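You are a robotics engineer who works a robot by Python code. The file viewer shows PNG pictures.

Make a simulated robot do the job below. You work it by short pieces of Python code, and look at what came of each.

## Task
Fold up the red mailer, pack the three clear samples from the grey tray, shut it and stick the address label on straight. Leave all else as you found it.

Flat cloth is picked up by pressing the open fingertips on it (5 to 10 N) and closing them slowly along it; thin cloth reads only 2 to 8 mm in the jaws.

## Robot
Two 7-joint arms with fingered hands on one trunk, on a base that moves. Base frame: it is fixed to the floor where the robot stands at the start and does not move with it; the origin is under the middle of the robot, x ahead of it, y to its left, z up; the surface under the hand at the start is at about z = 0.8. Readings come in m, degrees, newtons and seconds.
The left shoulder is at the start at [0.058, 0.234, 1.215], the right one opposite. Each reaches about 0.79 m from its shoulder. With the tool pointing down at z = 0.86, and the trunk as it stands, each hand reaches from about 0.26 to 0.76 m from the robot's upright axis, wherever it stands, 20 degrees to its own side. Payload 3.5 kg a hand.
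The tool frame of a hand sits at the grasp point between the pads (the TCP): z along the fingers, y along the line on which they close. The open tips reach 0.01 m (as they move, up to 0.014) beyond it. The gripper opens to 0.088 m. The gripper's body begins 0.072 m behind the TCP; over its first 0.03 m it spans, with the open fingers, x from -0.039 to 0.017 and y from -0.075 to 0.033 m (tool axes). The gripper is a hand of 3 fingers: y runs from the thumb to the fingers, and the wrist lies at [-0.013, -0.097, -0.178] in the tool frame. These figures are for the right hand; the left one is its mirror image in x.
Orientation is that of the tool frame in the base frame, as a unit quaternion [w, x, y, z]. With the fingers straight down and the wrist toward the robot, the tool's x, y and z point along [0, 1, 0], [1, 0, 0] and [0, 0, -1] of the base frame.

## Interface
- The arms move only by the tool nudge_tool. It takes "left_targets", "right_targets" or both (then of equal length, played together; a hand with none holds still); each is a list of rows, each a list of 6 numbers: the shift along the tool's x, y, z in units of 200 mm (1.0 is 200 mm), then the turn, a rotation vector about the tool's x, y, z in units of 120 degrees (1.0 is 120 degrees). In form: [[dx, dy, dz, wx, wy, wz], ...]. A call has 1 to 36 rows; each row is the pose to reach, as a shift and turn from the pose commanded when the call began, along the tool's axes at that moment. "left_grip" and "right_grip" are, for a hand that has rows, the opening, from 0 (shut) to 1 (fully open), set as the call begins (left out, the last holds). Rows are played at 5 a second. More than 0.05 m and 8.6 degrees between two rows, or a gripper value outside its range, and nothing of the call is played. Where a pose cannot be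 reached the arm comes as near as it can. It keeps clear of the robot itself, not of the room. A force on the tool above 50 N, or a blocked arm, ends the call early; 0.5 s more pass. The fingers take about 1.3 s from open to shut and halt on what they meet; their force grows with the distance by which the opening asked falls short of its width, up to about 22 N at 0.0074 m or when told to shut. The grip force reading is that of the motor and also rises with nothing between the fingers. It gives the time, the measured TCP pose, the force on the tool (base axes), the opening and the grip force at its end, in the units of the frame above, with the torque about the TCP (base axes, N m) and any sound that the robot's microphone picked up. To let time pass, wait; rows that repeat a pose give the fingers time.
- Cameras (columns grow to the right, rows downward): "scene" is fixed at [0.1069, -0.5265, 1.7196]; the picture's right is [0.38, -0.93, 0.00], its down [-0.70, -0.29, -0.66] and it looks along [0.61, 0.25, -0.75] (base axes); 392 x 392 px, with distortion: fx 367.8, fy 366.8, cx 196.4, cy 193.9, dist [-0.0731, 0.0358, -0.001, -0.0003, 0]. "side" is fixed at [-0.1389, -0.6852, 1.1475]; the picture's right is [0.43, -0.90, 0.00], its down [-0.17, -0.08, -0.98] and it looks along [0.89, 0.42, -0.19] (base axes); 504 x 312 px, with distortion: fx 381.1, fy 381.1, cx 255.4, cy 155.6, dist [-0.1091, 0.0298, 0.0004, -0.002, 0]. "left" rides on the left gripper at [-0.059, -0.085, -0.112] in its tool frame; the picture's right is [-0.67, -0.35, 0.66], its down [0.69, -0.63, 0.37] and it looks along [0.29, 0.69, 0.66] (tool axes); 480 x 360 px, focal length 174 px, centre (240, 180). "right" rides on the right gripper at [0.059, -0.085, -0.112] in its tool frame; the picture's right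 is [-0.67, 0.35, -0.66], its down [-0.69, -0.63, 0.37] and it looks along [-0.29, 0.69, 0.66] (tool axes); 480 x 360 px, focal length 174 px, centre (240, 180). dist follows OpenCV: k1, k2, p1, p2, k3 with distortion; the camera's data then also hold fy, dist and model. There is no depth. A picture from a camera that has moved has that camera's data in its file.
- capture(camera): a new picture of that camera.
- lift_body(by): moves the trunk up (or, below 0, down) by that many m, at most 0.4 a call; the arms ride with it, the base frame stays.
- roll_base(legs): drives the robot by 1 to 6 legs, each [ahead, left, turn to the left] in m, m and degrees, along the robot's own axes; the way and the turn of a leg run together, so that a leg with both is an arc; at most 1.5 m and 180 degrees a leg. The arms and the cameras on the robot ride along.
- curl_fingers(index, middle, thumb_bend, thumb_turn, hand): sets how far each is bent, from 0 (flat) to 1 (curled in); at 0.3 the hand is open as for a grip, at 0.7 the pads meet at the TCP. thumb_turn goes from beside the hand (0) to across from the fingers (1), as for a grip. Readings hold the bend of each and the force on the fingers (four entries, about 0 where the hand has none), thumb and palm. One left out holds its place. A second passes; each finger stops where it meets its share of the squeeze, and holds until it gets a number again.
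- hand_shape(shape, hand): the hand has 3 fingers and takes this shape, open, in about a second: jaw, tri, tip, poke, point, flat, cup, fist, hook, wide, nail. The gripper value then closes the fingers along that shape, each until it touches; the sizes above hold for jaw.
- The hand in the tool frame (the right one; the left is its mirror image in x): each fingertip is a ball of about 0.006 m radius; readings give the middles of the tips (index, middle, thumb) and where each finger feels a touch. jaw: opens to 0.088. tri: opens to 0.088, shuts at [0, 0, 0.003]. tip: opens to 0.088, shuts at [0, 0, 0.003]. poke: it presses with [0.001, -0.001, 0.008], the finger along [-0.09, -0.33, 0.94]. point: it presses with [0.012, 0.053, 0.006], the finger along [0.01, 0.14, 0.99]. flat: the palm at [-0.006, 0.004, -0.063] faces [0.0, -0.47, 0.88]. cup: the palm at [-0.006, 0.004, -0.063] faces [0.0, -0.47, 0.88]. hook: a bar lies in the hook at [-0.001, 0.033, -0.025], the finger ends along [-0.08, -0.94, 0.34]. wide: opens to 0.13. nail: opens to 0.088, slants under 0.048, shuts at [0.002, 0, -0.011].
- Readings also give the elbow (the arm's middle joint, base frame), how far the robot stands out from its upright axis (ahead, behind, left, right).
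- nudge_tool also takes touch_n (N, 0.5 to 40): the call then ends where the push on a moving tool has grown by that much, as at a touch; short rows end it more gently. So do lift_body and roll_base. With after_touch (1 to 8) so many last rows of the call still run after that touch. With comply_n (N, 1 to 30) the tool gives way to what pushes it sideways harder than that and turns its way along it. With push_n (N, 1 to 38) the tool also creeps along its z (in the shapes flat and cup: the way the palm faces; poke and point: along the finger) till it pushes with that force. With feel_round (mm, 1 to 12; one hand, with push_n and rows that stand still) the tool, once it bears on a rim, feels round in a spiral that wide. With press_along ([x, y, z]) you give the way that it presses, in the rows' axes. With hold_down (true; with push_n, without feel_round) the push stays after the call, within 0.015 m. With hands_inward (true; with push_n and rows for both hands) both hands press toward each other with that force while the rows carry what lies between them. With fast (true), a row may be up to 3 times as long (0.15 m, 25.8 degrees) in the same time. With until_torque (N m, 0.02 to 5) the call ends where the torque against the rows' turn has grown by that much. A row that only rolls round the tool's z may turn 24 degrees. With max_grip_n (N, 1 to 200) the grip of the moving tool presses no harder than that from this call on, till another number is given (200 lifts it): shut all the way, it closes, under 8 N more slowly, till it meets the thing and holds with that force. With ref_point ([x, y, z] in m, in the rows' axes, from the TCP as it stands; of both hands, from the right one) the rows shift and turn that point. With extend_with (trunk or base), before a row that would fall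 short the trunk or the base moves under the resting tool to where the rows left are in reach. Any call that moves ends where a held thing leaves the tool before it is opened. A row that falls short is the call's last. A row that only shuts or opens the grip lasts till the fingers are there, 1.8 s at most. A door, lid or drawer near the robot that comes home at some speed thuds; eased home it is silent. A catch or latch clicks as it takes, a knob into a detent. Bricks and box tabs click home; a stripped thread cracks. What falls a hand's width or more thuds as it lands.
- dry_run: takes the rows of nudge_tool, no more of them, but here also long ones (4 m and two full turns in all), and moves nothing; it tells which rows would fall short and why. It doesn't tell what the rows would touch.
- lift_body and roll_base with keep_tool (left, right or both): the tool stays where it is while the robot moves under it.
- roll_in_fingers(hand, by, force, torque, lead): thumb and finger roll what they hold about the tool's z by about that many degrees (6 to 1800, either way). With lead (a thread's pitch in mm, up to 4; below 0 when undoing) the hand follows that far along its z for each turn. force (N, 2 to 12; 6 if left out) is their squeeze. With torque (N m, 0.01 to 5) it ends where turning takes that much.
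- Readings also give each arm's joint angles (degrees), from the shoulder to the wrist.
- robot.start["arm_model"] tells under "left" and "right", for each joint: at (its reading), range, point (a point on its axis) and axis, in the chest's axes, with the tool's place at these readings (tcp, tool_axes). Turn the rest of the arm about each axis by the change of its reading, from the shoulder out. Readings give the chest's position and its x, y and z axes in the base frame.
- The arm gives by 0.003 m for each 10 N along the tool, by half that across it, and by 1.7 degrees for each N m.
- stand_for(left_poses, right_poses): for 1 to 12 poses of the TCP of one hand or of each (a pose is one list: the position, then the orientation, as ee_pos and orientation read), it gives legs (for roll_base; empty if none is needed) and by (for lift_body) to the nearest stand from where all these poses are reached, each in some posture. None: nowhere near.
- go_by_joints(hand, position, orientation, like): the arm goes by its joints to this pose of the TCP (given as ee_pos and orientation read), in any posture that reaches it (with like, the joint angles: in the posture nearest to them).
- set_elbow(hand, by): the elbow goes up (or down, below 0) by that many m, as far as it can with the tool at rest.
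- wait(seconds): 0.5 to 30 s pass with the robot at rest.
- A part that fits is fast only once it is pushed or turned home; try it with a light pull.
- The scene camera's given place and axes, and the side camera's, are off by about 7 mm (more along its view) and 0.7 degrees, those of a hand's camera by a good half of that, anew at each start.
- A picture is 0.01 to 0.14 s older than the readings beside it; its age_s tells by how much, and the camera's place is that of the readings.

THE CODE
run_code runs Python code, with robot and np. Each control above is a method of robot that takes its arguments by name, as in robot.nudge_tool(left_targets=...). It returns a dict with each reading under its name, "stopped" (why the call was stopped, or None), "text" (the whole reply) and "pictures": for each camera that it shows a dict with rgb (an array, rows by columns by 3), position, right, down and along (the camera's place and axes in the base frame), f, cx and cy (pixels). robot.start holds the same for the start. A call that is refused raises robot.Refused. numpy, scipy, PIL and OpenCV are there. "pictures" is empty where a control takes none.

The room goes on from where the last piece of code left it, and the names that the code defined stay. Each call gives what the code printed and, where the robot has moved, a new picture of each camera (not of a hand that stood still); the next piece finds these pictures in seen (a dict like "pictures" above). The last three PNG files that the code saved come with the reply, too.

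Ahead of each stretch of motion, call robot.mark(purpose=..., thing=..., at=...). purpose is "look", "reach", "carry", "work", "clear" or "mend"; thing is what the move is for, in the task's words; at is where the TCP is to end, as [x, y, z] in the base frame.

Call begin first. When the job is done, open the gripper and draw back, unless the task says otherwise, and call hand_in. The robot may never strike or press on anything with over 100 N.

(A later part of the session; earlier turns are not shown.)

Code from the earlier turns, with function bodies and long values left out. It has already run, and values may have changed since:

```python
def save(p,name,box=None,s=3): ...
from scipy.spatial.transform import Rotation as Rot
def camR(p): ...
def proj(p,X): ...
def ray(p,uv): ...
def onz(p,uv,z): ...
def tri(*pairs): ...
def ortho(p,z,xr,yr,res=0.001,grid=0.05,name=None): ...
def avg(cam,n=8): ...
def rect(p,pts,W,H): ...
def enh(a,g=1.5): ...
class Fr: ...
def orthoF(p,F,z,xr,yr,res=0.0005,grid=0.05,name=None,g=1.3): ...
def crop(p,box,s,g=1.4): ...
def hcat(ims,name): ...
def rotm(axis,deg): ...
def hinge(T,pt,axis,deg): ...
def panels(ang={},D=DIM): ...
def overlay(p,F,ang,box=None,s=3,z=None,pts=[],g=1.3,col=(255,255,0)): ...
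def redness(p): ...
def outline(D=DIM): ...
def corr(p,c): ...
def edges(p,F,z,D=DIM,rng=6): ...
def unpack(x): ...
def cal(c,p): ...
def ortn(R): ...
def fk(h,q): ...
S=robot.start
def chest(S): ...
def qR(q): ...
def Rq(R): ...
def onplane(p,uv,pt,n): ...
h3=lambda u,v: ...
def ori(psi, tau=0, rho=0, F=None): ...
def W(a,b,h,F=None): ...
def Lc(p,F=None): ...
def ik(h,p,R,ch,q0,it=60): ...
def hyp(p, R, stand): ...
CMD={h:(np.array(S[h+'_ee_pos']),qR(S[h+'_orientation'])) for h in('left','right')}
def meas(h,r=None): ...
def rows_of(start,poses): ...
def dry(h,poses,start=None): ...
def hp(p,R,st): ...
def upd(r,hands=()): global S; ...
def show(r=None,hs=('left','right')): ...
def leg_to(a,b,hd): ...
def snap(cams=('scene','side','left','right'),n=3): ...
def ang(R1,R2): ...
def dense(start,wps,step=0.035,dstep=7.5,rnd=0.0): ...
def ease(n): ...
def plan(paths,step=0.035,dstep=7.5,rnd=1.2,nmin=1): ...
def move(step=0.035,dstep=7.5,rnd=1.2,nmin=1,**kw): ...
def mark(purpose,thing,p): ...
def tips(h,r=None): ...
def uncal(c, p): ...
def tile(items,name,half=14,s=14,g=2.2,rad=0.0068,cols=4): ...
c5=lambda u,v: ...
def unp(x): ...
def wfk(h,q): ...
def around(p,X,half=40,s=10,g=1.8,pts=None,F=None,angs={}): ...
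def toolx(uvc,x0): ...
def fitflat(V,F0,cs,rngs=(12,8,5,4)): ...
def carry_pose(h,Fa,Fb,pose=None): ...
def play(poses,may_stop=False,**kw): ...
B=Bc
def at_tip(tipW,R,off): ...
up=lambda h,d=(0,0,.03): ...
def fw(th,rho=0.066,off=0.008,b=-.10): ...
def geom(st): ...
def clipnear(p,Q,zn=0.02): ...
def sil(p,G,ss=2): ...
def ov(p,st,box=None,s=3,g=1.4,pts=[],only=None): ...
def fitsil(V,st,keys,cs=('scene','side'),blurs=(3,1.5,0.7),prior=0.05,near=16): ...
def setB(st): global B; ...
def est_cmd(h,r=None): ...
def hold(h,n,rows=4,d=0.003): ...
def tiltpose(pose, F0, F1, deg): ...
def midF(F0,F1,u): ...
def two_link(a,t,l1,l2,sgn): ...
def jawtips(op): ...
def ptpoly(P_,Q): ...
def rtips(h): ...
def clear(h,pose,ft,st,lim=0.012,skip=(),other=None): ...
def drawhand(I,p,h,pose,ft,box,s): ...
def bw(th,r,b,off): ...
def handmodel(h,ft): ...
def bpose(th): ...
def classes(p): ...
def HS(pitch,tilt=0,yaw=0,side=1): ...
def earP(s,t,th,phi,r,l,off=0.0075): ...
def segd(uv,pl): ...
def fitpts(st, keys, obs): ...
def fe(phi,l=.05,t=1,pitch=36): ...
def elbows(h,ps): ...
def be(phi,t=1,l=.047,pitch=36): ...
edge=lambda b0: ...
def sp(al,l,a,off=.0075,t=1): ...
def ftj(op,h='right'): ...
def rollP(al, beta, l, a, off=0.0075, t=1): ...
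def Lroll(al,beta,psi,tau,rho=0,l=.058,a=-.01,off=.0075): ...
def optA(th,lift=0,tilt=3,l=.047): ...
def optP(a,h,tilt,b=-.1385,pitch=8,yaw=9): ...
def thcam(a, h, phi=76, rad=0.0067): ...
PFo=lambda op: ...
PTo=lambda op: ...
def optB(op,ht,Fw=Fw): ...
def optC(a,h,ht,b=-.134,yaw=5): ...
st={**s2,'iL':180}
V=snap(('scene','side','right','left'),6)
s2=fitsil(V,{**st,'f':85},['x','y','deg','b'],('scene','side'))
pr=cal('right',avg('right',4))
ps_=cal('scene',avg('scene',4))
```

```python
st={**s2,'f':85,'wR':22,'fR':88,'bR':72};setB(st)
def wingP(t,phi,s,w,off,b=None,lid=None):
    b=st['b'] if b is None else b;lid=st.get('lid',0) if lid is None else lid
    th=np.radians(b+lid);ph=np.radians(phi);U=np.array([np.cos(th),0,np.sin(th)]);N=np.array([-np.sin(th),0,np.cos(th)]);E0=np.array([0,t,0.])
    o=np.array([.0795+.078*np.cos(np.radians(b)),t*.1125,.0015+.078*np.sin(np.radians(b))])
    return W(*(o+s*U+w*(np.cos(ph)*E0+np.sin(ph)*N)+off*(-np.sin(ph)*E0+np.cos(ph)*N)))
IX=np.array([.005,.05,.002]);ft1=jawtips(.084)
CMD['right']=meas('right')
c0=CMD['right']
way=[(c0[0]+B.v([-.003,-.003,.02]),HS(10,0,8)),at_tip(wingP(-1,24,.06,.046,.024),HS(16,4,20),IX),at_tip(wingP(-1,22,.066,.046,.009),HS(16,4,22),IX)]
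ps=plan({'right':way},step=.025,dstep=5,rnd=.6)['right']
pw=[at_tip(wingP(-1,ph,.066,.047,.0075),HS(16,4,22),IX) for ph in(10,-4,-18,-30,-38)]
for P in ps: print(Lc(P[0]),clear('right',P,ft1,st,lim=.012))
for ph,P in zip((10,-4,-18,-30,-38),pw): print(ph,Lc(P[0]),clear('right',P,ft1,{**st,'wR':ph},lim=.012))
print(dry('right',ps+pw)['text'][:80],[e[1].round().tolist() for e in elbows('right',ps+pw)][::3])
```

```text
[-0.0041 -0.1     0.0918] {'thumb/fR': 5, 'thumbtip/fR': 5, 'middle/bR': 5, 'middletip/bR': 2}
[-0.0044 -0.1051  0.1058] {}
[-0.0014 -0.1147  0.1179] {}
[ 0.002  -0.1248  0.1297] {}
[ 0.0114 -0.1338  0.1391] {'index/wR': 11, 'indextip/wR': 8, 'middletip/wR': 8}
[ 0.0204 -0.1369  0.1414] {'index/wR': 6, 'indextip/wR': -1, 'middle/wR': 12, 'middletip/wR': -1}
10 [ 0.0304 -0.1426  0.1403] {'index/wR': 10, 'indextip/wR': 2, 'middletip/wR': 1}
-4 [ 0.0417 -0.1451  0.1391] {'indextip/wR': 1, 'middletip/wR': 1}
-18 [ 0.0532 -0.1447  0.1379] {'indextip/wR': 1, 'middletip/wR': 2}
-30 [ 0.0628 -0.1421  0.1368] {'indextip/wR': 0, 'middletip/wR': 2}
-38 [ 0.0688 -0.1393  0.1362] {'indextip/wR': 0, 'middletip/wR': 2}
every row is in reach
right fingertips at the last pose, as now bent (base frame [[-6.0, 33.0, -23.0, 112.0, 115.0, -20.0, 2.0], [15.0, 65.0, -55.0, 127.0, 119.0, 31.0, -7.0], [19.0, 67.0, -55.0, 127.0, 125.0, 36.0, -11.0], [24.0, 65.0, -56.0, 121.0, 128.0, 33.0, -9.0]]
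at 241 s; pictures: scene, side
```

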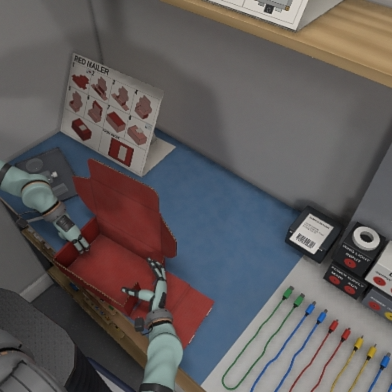

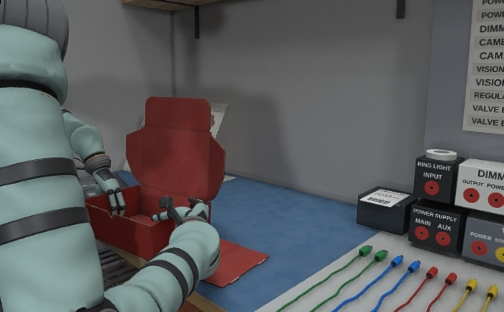

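```python
mark('mend','bend the right lid wing of the red mailer back flat',pw[-1][0])
play({'right':ps+pw},may_stop=True);show()
V=snap(('scene','side','right','left'),2)
s2=fitsil(V,{**st,'wR':-20,'b':83,'lid':-4},['x','y','deg','b','lid','wR'],('scene','side'))
hcat([ov(V['scene'],s2,(0,130,230,350),4,pts=tips('right')),ov(V['right'],s2,None,2,pts=tips('right'))],'a.png')
```

```text
t 243.5 stopped None
  >> left_touch: [[-0.0053, 0.0147, 0.0028], [0.0092, 0.0138, 0.0016], [-0.0011, 0.0046, 0.0017]]
  >> right_touch: [-, [-0.0047, 0.0519, 0.0085], -]
  >> right joints allow a turn about the tool's z of: [30.0, -20.0]
  left [-0.0023  0.1284  0.0175] cmd [-0.002   0.1274  0.0087] F [-1.7  2.1 25.2] op 0.013 ff [7.7, 2.7, 0.1, 0.0, 12.7, 15.5] q [67, 59, -94, 106, -88, 32, 126]
  right [ 0.0709 -0.1384  0.1354] cmd [ 0.0688 -0.1393  0.1362] F [-1.8 -0.4  0.9] op 0.0876 ff [0.0, 1.8, 0.1, 0.0, 0.1, 0.0] q [25, 64, -57, 121, 130, 34, -11]
cost 19.4 {'x': 0.4862, 'y': -0.1252, 'deg': -7.4, 'b': 85.0, 'lid': -5.5, 'wR': -21.1} room [-0.1154  0.0339]
at 244 s; pictures: scene, right, side, a.png
```

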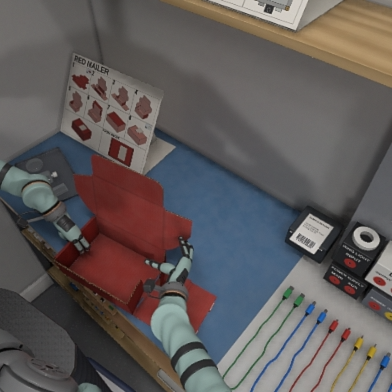

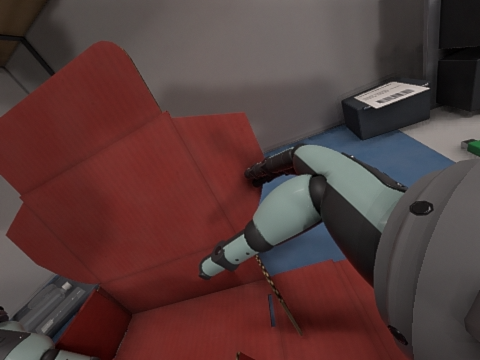

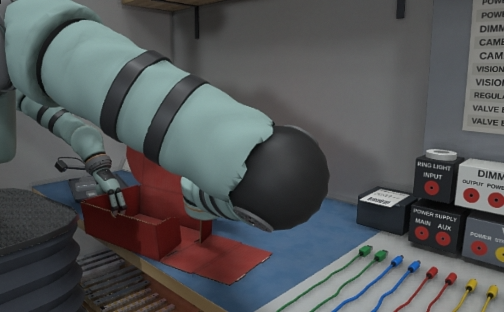

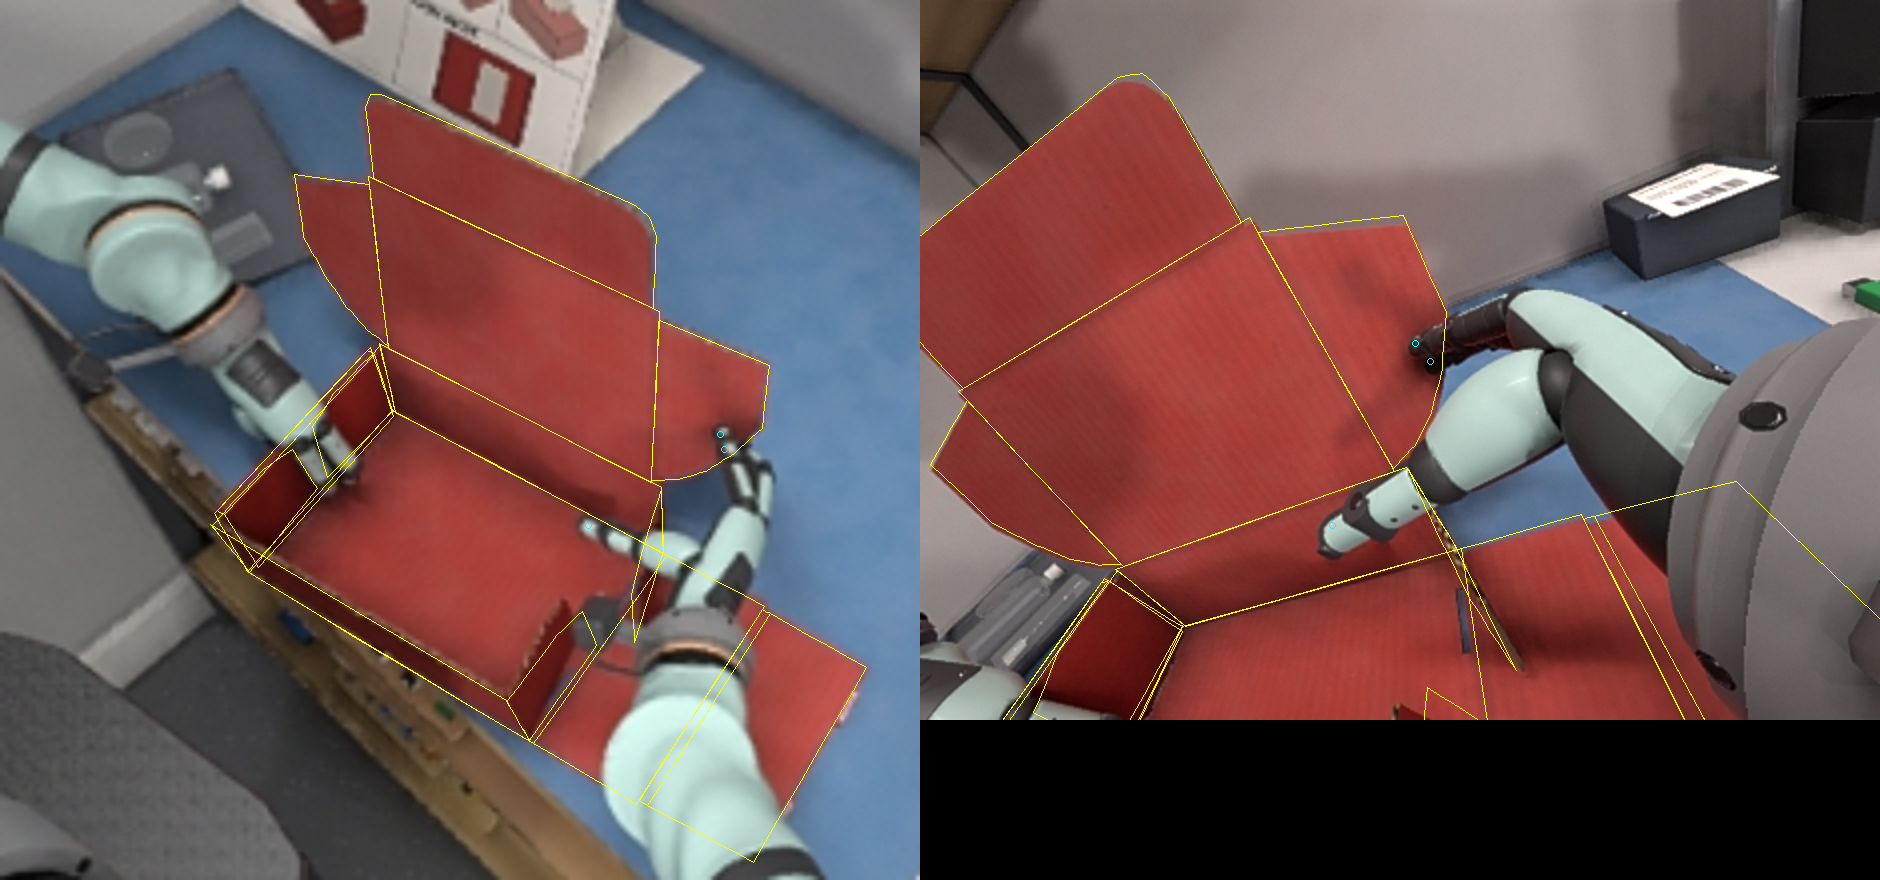

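```python
st={**s2,'lid':-2,'wR':5,'fR':100};setB(st)
ft2=ftj(.035);FI2=np.array([-.002,ft2[0][1],.003])
def be2(phi,l=.043,pitch=28):
    th=np.interp(phi,[75,100,165],[85.5,85,84]);yaw=np.interp(phi,[75,115,165],[-4,-4,14])
    return at_tip(earP(1,-1,th,phi,.034,l),HS(pitch,0,yaw),FI2),th
phis=[72,88,104,120,135,148,158,165]
sw=[be2(p)[0] for p in phis]
for p,P in zip(phis,sw): print(p,Lc(P[0]),clear('right',P,ft2,{**st,'bR':p},lim=.012))
c0=CMD['right'];preE=at_tip(earP(1,-1,85,70,.038,.043,.02),HS(28,0,-2),FI2)
way=[(c0[0]+B.v([-.035,-.012,-.005]),HS(17,3,18)),(preE[0]+B.v([-.002,-.012,.04]),HS(24,1,4)),preE]
ps=plan({'right':way},step=.03,dstep=6,rnd=.8)['right']
for P in ps: print(Lc(P[0]),clear('right',P,ft2,st,lim=.012))
print(dry('right',ps+sw)['text'][:80])
```

```text
72 [ 0.0205 -0.1441  0.0424] {'thumbtip/bR': 7, 'indextip/bR': -4, 'middletip/bR': 3}
88 [ 0.0165 -0.1326  0.0429] {'thumbtip/bR': 10, 'indextip/bR': -4, 'middletip/bR': 3}
104 [ 0.0159 -0.1205  0.0431] {'thumbtip/fR': 5, 'indextip/bR': -4, 'middletip/bR': 3}
120 [ 0.0185 -0.108   0.0427] {'thumb/fR': 11, 'thumbtip/fR': -4, 'index/bR': 8, 'indextip/bR': -3, 'middletip/bR': 2}
135 [ 0.0236 -0.0959  0.0413] {'thumb/fR': -3, 'thumbtip/fR': -6, 'index/b': 9, 'indextip/b': 9, 'middle/b': 9, 'middletip/b': 9, 'index/bR': 4, 'indextip/bR': -3, 'middle/bR': 9, 'middletip/bR': 2}
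148 [ 0.0302 -0.0868  0.0399] {'thenar/fR': 8, 'thumb/fR': -6, 'thumbtip/fR': -3, 'index/b': 5, 'indextip/b': 5, 'middle/b': 3, 'middletip/b': 3, 'index/bR': 0, 'indextip/bR': -2, 'middle/bR': 3, 'middletip/bR': 1}
158 [ 0.0364 -0.081   0.0386] {'thenar/fR': -1, 'thumb/fR': -6, 'thumbtip/fR': 7, 'index/b': 1, 'indextip/b': 1, 'middle/b': -1, 'middletip/b': -1, 'index/bR': -3, 'indextip/bR': -3, 'middle/bR': -2, 'middletip/bR': -2, 'index/lid': 10, 'indextip/lid': 10, 'index/wR': 12, 'indextip/wR': 12}
165 [ 0.0413 -0.0775  0.0377] {'thenar/fR': -6, 'thumb/fR': -8, 'index/b': -2, 'indextip/b': -2, 'middle/b': -4, 'middletip/b': -4, 'index/bR': -5, 'indextip/bR': -5, 'middle/bR': -5, 'middletip/bR': -5, 'index/lid': 9, 'indextip/lid': 9, 'index/wR': 11, 'indextip/wR': 11}
[ 0.0447 -0.1446  0.1341] {'index/wR': 4, 'indextip/wR': 4, 'middle/wR': 11, 'middletip/wR': 7}
[ 0.0288 -0.152   0.1267] {}
[ 0.024  -0.1582  0.1137] {}
[ 0.024  -0.1636  0.0982] {}
[ 0.0244 -0.1648  0.0797] {}
[ 0.0254 -0.1597  0.0569] {'thumbtip/bR': 10}
[ 0.026  -0.1564  0.0458] {'thumbtip/bR': 7, 'indextip/bR': 10}
every row is in reach
right fingertips at the last pose, as now bent (base frame
at 244 s; pictures: scene, side
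```

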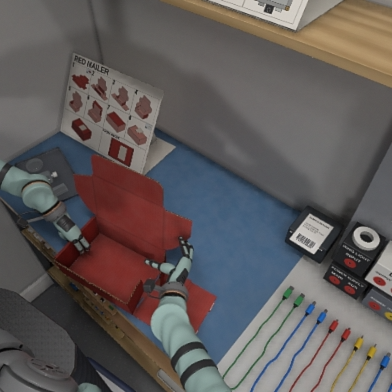

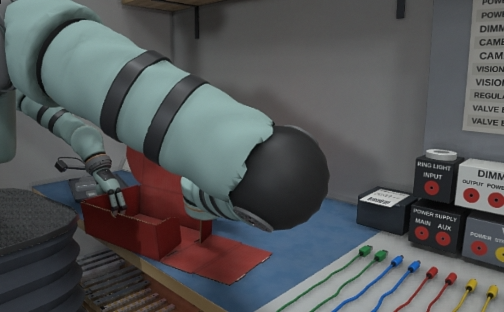

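```python
V=snap(('scene','side'),5)
ims=[]
s3={**st,'fR':104}
hcat([crop(V['scene'],(115,260,175,325),13,1.8),ov(V['scene'],s3,(115,260,175,325),13,1.8,only=['bR','fR','f'])],'a.png')
hcat([crop(V['side'],(140,195,230,270),10,1.8),ov(V['side'],s3,(140,195,230,270),10,1.8,only=['bR','fR','f'])],'b.png')
```

```text
at 244 s; pictures: a.png, b.png
```

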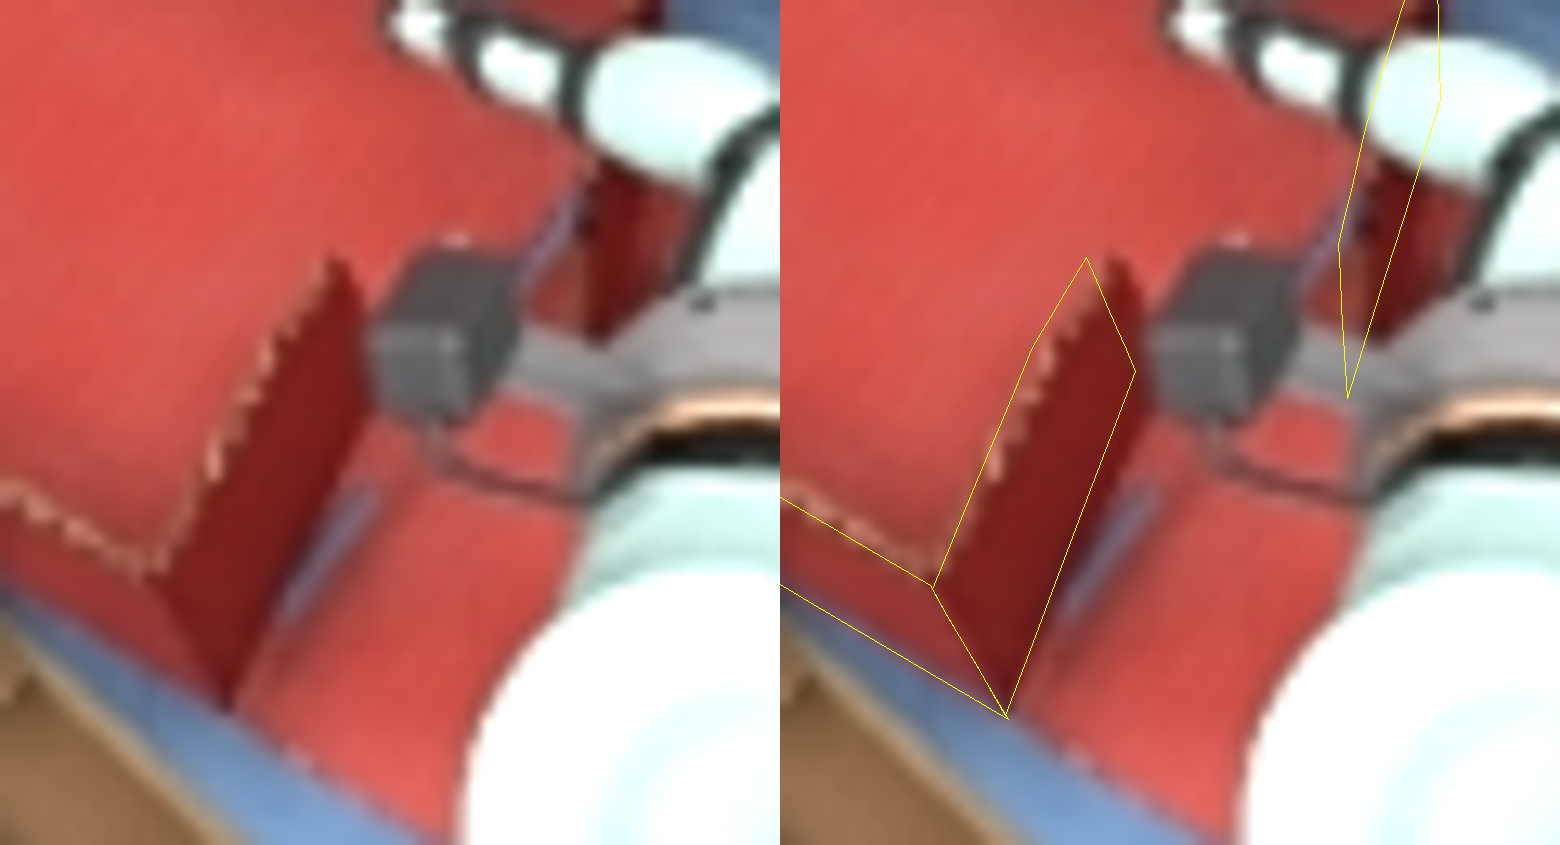

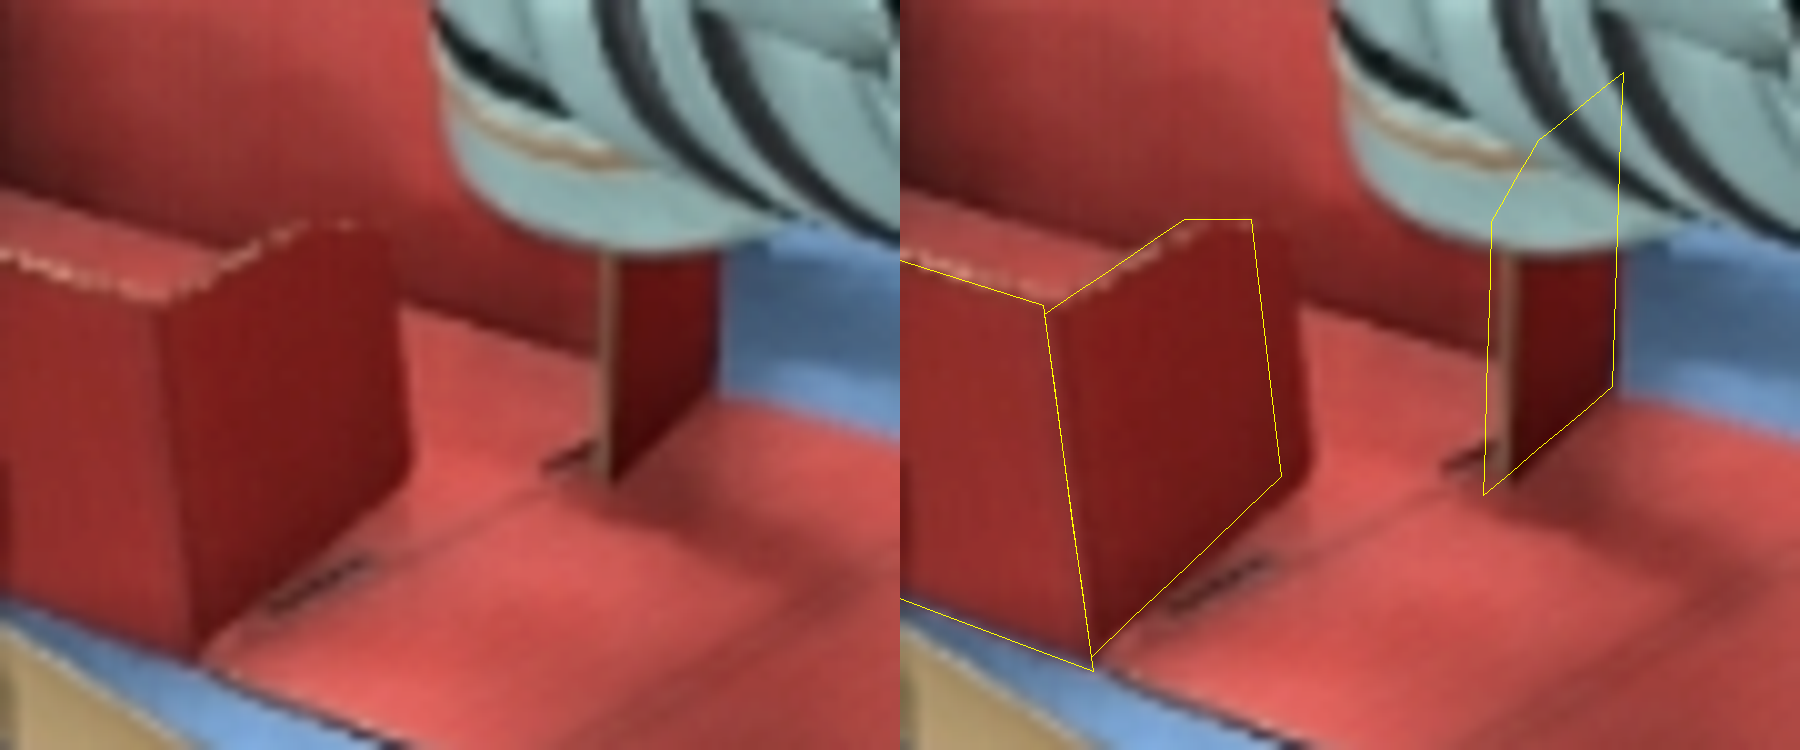

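```python
st={**st,'fR':99,'bR':70};ft1=jawtips(.084);FI=np.array([-.002,.05,.003])
c0=CMD['right'];Rn=HS(20,0,-6)
nud=lambda ph,off=.0075:at_tip(earP(1,-1,85,ph,.048,.05,off),Rn,FI)
IXR=np.array([.005,.036,.004])
Rin=HS(18,0,8)
outR=at_tip(W(-.005,-.312,.046),Rin,IXR)
way=[(c0[0]+B.v([-.04,-.014,-.005]),HS(17,3,16)),(nud(70,.025)[0]+B.v([0,-.004,.03]),HS(19,1,2)),nud(72,.012),nud(88),nud(102)]
ps=plan({'right':way},step=.028,dstep=6,rnd=.6)['right']
for P in ps: print(Lc(P[0]),clear('right',P,ft1,st,lim=.012))
mark('work','nudge the back right ear of the red mailer in',ps[-1][0]);play({'right':ps},may_stop=True)
mark('reach','end of the right side wall of the red mailer',outR[0])
move(right=[(W(-.025,-.2,.058),HS(20,0,0)),outR],step=.04,right_grip=.68);show()
V=snap(('scene','side','right','left'),2)
s2=fitsil(V,{**st,'bR':81},['x','y','deg','b','lid','wR'],('scene','side'))
hcat([ov(V['scene'],s2,(0,130,230,350),4,pts=tips('right')),ov(V['right'],s2,None,2,pts=tips('right'))],'a.png')
```

```text
[ 0.0452 -0.1445  0.1345] {'index/wR': 4, 'indextip/wR': -8, 'middletip/wR': -5}
[ 0.024  -0.1525  0.1297] {'indextip/wR': 10, 'middletip/wR': 9}
[ 0.0113 -0.1599  0.1165] {}
[ 0.0024 -0.167   0.0996] {}
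[-0.0046 -0.1673  0.0815] {}
[-0.0091 -0.1556  0.0639] {'indextip/bR': 2, 'middletip/bR': 7}
[-0.0147 -0.1354  0.0583] {'indextip/bR': -8, 'middletip/bR': -3}
[-0.016  -0.1245  0.0584] {'thumbtip/fR': 2, 'index/bR': 4, 'indextip/bR': -8, 'middle/bR': 10, 'middletip/bR': -3}
t 247.7 stopped None
  >> left_touch: [[-0.0047, 0.0148, 0.0037], [0.0087, 0.0142, 0.0022], [-0.001, 0.0057, 0.0015]]
  >> right joints allow a turn about the tool's z of: [150.0, -50.0]
  left [-0.0026  0.1304  0.0174] cmd [-0.0022  0.1294  0.0087] F [-0.   1.8 24.3] op 0.0129 ff [7.5, 2.9, 0.0, 0.0, 12.2, 16.8] q [67, 59, -94, 107, -88, 32, 126]
  right [-0.0433 -0.311   0.0386] cmd [-0.0412 -0.3125  0.0409] F [0.6 0.2 0.7] op 0.0605 ff [0.0, 0.0, 0.0, 0.0, 0.0, 0.0] q [-14, 42, 1, 92, 145, -56, -8]
cost 1.4 {'x': 0.4867, 'y': -0.1257, 'deg': -7.3, 'b': 85.0, 'lid': -2.0, 'wR': -1.6} room [-0.1148  0.0336]
at 248 s; pictures: scene, right, side, a.png
```

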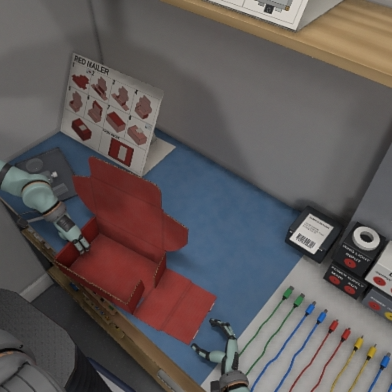

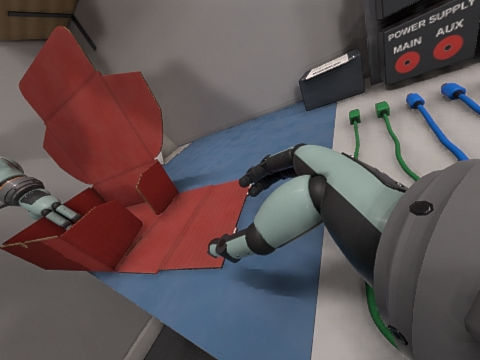

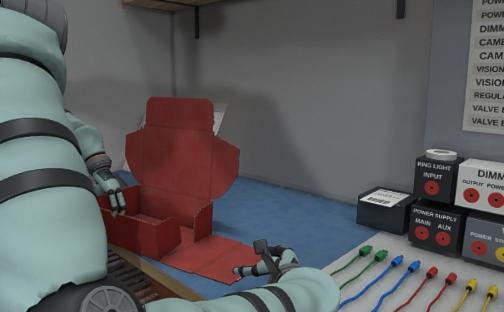

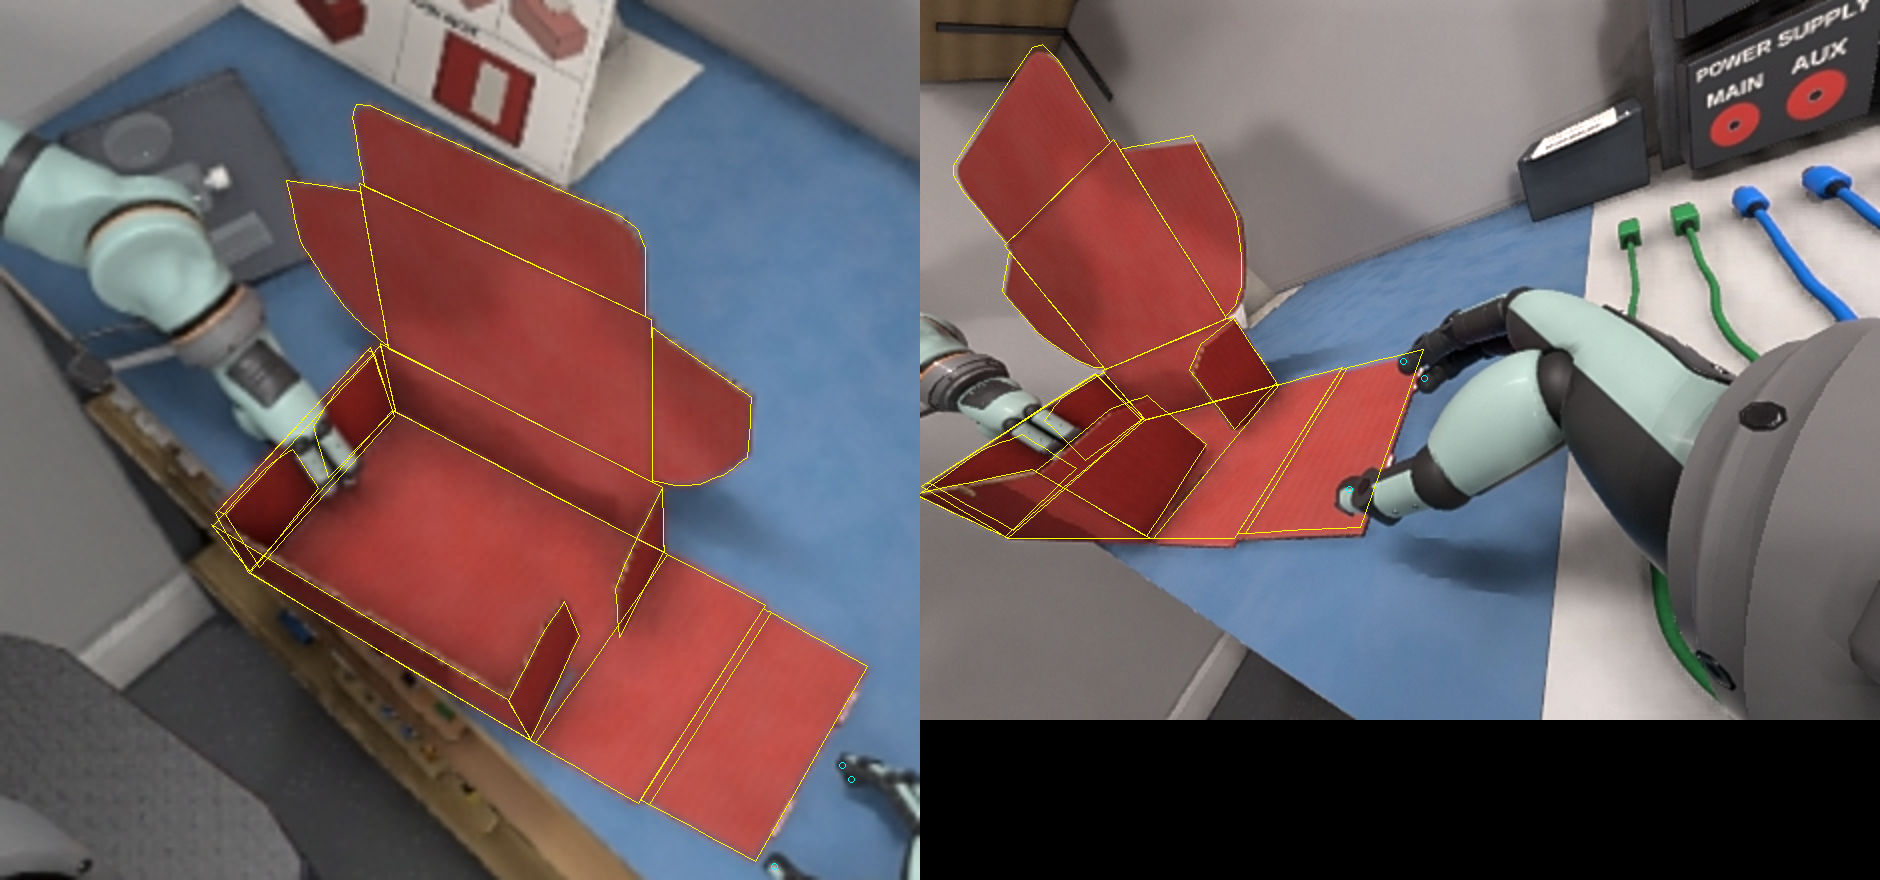

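```python
st={**s2,'bR':81};setB(st)
L0=CMD['left']
def tiltL(d,P=None):
    P=L0 if P is None else P
    Rr=B.R@rotm([1,0,0],-d)@B.R.T;o=W(0,.125,0);return (o+Rr@(P[0]-o),Rr@P[1])
mark('work','tip the red mailer to free the right side wall from the table',tiltL(9)[0])
play({'left':[tiltL(d) for d in(2,4.5,7,9)]},may_stop=True);show()
V=snap(('scene','side','right','left'),2)
s3={**st,'roll':-8,'z':.0174}
s3=fitsil(V,s3,['x','y','deg','roll','z'],('scene','side'))
print(Lc(geom(s3)['iR']))
hcat([ov(V['side'],s3,(60,80,320,312),3.5,pts=tips('right')),ov(V['right'],s3,None,2,pts=tips('right'))],'a.png')
```

```text
t 248.7 stopped None
  >> left_touch: [[-0.0049, 0.0147, 0.0036], [0.0092, 0.0136, 0.0029], [-0.0009, 0.0054, 0.0009]]
  >> left joints allow a turn about the tool's z of: [240.0, -10.0]
  left [-0.0028  0.1312  0.0158] cmd [-0.0025  0.1311  0.0078] F [-0.1  3.  21.7] op 0.0126 ff [6.6, 2.6, 0.1, 0.0, 12.4, 17.1] q [58, 61, -84, 104, -74, 32, 107]
  right [-0.0436 -0.3094  0.0388] cmd [-0.0423 -0.3121  0.0409] F [-0.4  0.2  0. ] op 0.0606 ff [0.0, 0.0, 0.1, 0.1, 0.0, 0.0] q [-14, 42, 1, 92, 145, -55, -8]
cost 1.2 {'x': 0.487, 'y': -0.1245, 'deg': -7.1, 'roll': -6.8, 'z': 0.0144} room [-0.1149  0.0348]
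[[-0.0758 -0.2065  0.0405]
 [-0.0731 -0.2815  0.0493]
 [ 0.0749 -0.2811  0.0493]
 [ 0.0772 -0.2061  0.0405]]
at 249 s; pictures: scene, left, side, a.png
```

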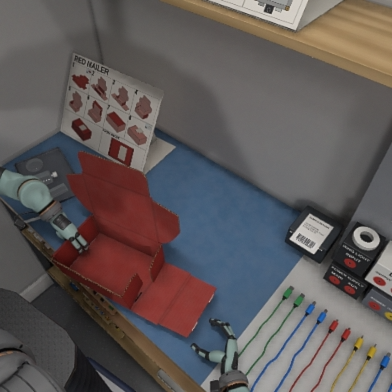

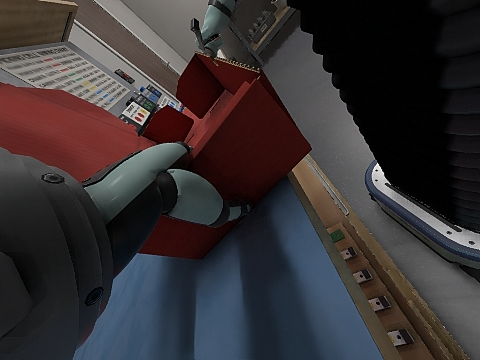

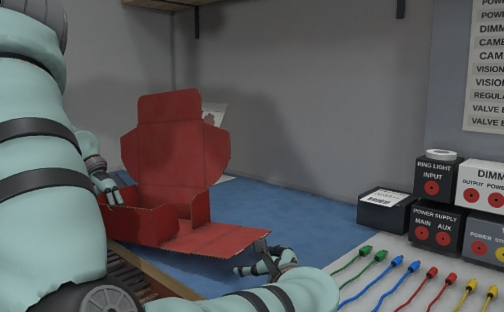

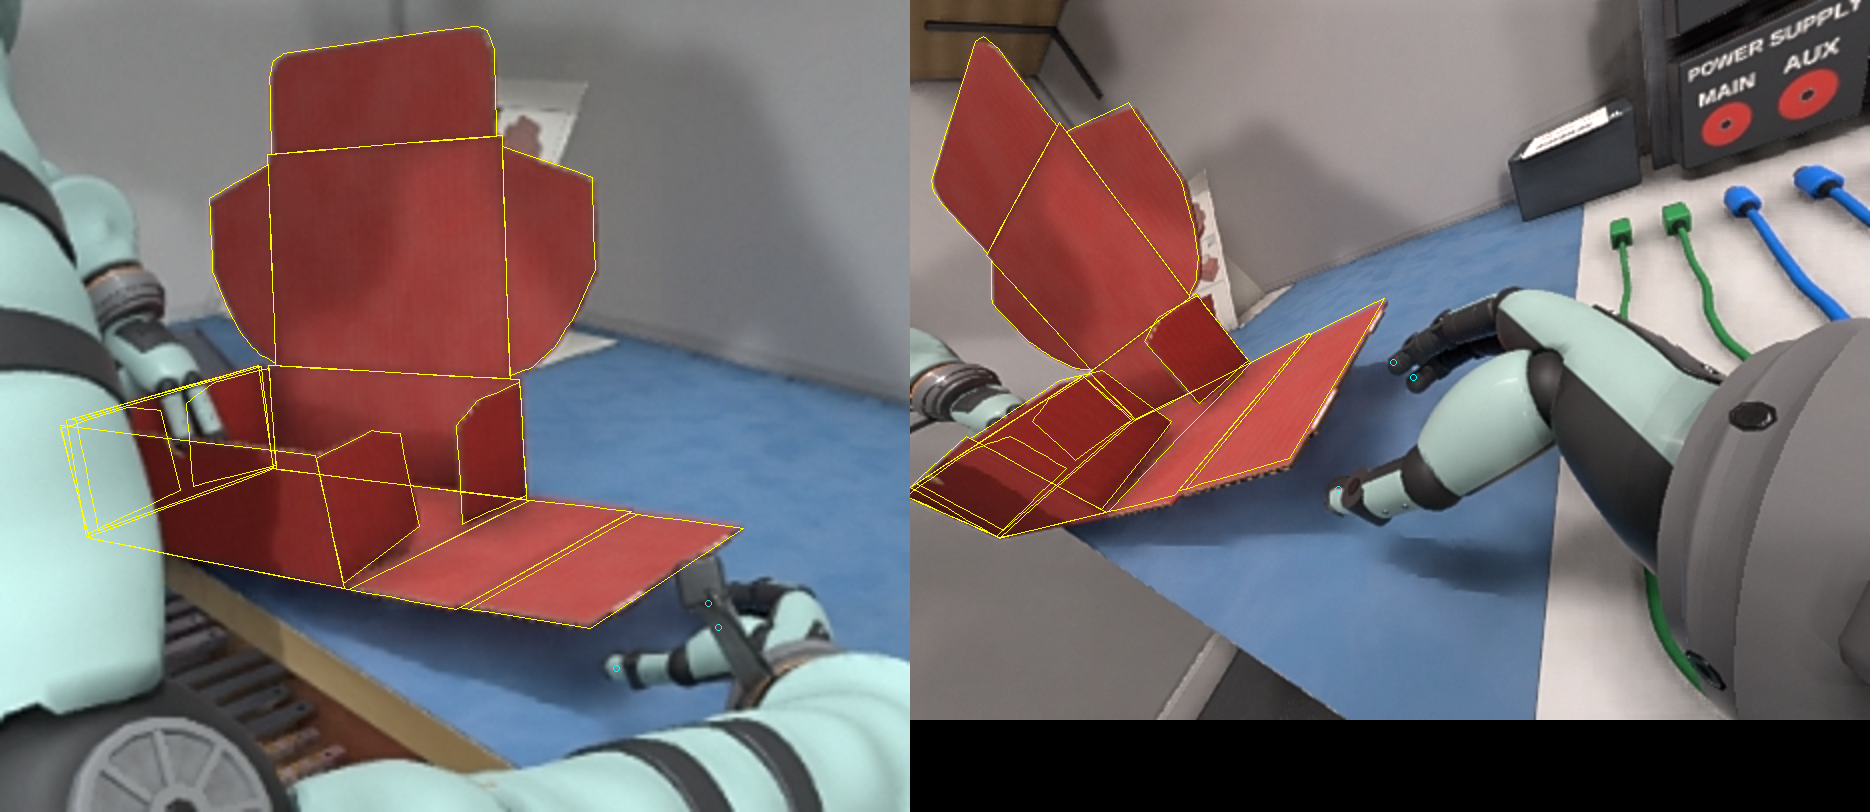

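```python
CMD['right']=meas('right')
r1=at_tip(W(-.005,-.297,.038),Rin,IXR);r2=at_tip(W(-.005,-.277,.036),Rin,IXR);r3=at_tip(W(-.005,-.26,.036),Rin,IXR)
mark('reach','underside of the right side wall of the red mailer',r3[0])
play({'left':[tiltL(10),tiltL(10.5),tiltL(10.5)],'right':[r1,r2,r3]},may_stop=True)
r4=at_tip(W(-.005,-.259,.04),Rin,IXR)
mark('work','raise the right side wall of the red mailer',r4[0])
play({'left':[tiltL(d) for d in(8,5,2,0,-1)],'right':[r3,r3,r4,r4,r4]},may_stop=True);show()
V=snap(('scene','side','right','left'),2)
s3=fitsil(V,{**st,'roll':-1,'z':.002,'sR':15},['x','y','deg','roll','z','sR'],('scene','side'))
hcat([ov(V['side'],s3,(60,80,320,312),3.5,pts=tips('right')),ov(V['right'],s3,None,2,pts=tips('right'))],'a.png')
```

```text
t 251.2 stopped None
  >> left_touch: [[-0.0047, 0.0146, 0.0038], [0.0089, 0.0149, 0.0026], [-0.0012, 0.0056, 0.0013]]
  >> right_touch: [[0.0116, 0.0396, -0.0112], -, -]
  >> left joints allow a turn about the tool's z of: [250.0, 0.0]
  >> right joints allow a turn about the tool's z of: [150.0, -60.0]
  left [-0.0022  0.1296  0.0164] cmd [-0.0025  0.1296  0.0088] F [ 1.9  4.6 23.4] op 0.0127 ff [7.5, 3.4, 0.0, 0.0, 10.5, 20.6] q [68, 59, -95, 107, -89, 31, 128]
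  right [-0.0384 -0.2611  0.034 ] cmd [-0.0412 -0.2595  0.0349] F [-0.9 -0.8 -1.1] op 0.0597 ff [0.7, 0.1, 0.0, 0.0, 0.0, 0.0] q [-14, 39, -3, 97, 138, -48, -8]
cost 7.1 {'x': 0.4859, 'y': -0.1253, 'deg': -7.1, 'roll': 0.2, 'z': -0.0017, 'sR': 18.7} room [-0.1157  0.0337]
at 251 s; pictures: scene, right, left, side, a.png
```

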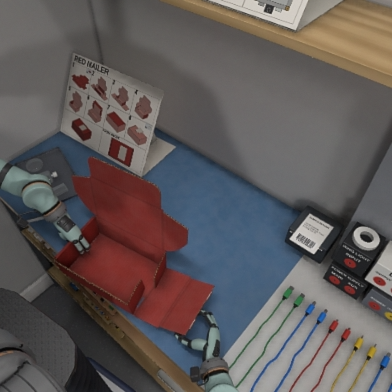

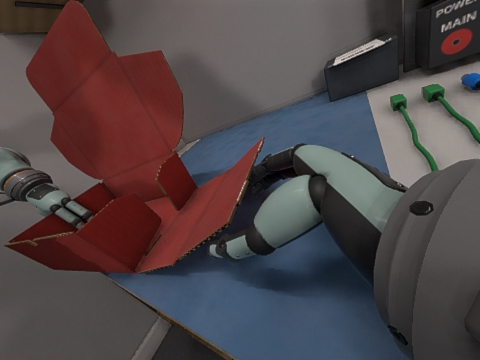

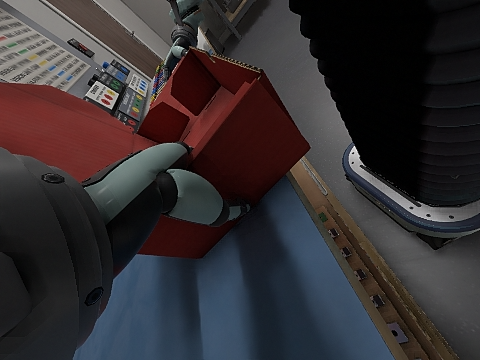

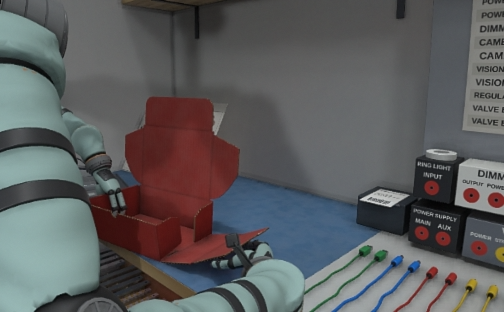

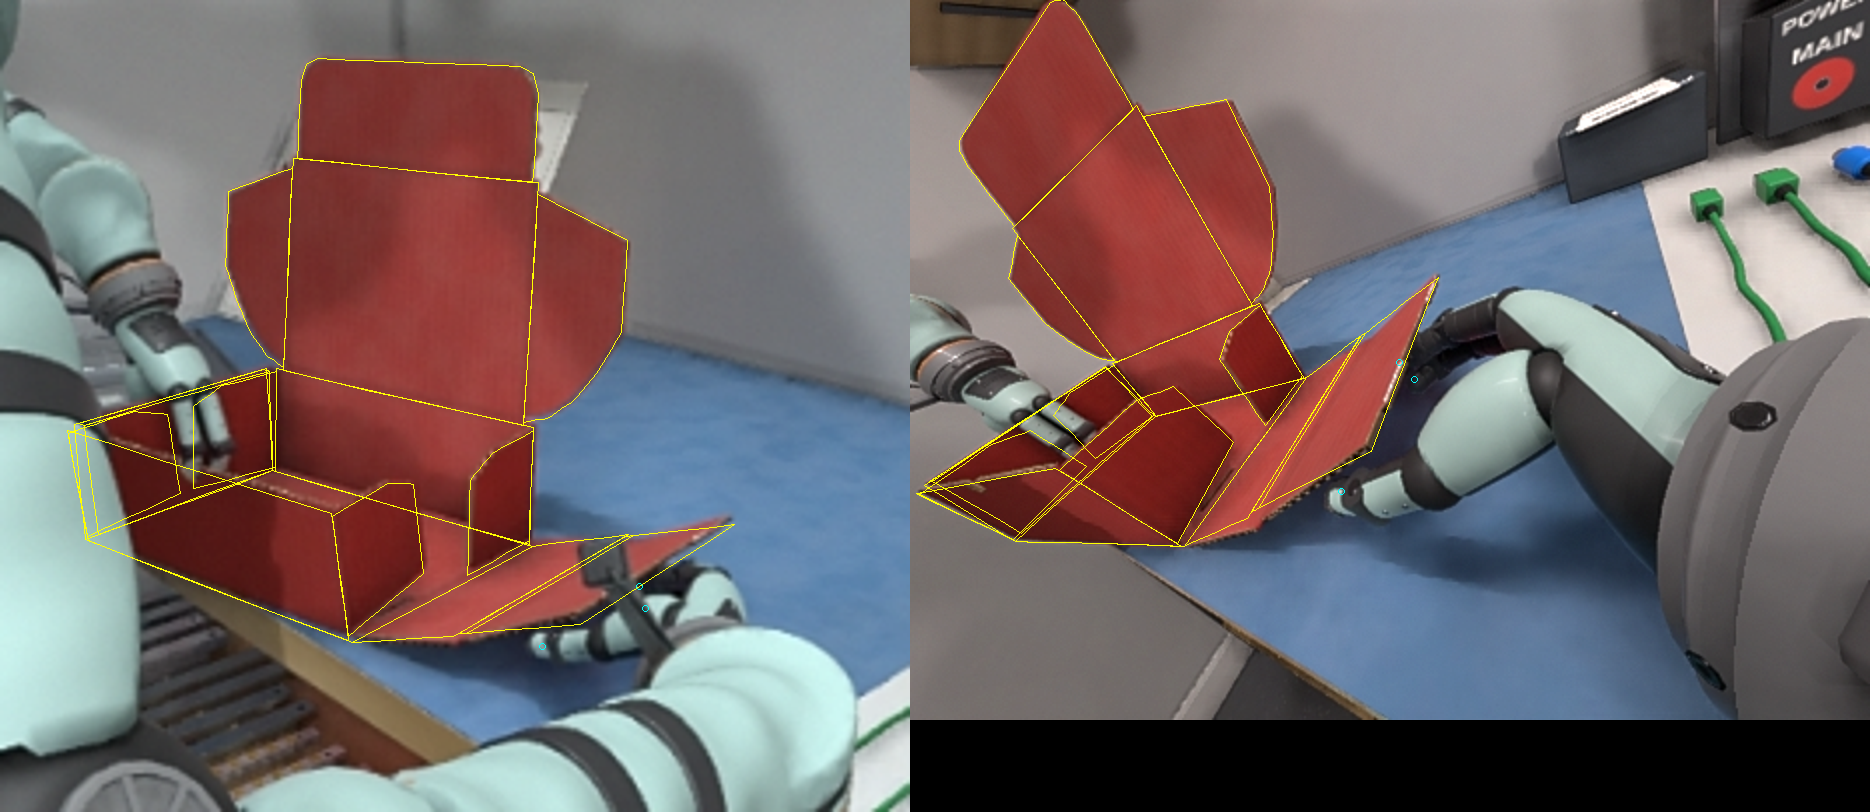

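```python
st={**st,'x':.4862,'y':-.1253,'deg':-7.15,'sR':17,'iR':4};setB(st)
from scipy.spatial.transform import Slerp
FMR=np.array([-.002,.036,.0035])
keys=[(17,4,Rin),(50,7,ori(30,34,54)),(80,10,ori(68,45,21)),(90,15,ori(79,43,10)),(91,42,ori(88,32,2)),(91,83,ori(90,12,0)),(91,106,ori(90,2,0)),(91,116,ori(90,0,0))]
us=np.array([0,6,12,14,17,21,23,24.]);sl=Slerp(us,Rot.from_matrix([k[2] for k in keys]))
def Rroll(u):
    al=np.interp(u,us,[k[0] for k in keys]);be_=np.interp(u,us,[k[1] for k in keys]);R=sl(u).as_matrix()
    ref=IXR+(FMR-IXR)*np.clip((u-4)/10,0,1)
    return at_tip(rollP(al,be_,np.interp(u,[0,14,24],[.054,.057,.055]),-.004,.0078,-1),R,ref),al,be_
RS=[Rroll(u) for u in range(1,25)];ftR=ftj(.06)
for P,al,be_ in RS[::2]: print(round(al),round(be_),Lc(P[0]),clear('right',P,ftR,{**st,'sR':al,'iR':be_,'bR':88,'fR':95},lim=.01))
ps=[r[0] for r in RS];print(Lc(CMD['right'][0]),Lc(ps[0][0]),max(ang(a[1],b[1]) for a,b in zip([CMD['right']]+ps,ps)) if 1 else 0)
print(dry('right',ps)['text'][:200]);print([e[1].round().tolist() for e in elbows('right',ps)][::4])
```

```text
22 4 [-0.0399 -0.2556  0.0454] {'thumbtip/iR': 7, 'indextip/iR': 0}
34 6 [-0.0391 -0.2454  0.0675] {'indextip/iR': 0}
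44 6 [-0.038  -0.2302  0.0875] {'indextip/iR': 0}
55 8 [-0.0358 -0.2138  0.1025] {'indextip/iR': -1}
65 8 [-0.0314 -0.1975  0.1123] {'indextip/iR': -2, 'middletip/iR': 7}
75 10 [-0.0258 -0.1786  0.119 ] {'indextip/iR': -2, 'middletip/iR': 5}
85 12 [-0.019  -0.1556  0.1226] {'indextip/iR': -2, 'middletip/iR': 3}
90 24 [-0.0127 -0.1344  0.122 ] {'indextip/iR': -1, 'middletip/iR': 1}
91 42 [-0.0077 -0.1192  0.1171] {'indextip/iR': 0, 'middletip/iR': 1}
91 62 [-0.0068 -0.1067  0.1077] {'indextip/iR': 0, 'middletip/iR': 1}
91 83 [-0.006  -0.0992  0.0948] {'thumbtip/sR': 5, 'thumbtip/rR': 5, 'thumbtip/iR': 8, 'indextip/iR': 0, 'middletip/iR': 1}
91 106 [-0.006  -0.0979  0.0779] {'thumbtip/sR': 4, 'thumbtip/rR': 5, 'indextip/iR': 0, 'middletip/iR': 1}
[-0.0413 -0.2597  0.0349] [-0.0399 -0.2556  0.0454] 8.021544733750076
every row is in reach
right fingertips at the last pose, as now bent (base frame): [[0.468, -0.19, 0.868], [0.482, -0.191, 0.868], [0.464, -0.262, 0.868]]
[[-14.0, 39.0, -3.0, 100.0, 136.0, -47.0, -9.0], [-15.0, 41.0, -2.0, 110.0, 128.0, -43.0, -13.0], [-7.0, 40.0, -2.0, 110.0, 132.0, -58.0, -27.0], [6.0, 38.0, -8.0, 105.0, 136.0, -75.0, -40.0], [19.0, 40.0, -17.0, 104.0, 129.0, -83.0, -41.0], [29.0, 42.0, -29.0, 109.0, 111.0, -84.0, -26.0]]
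at 251 s; pictures: scene, side
```

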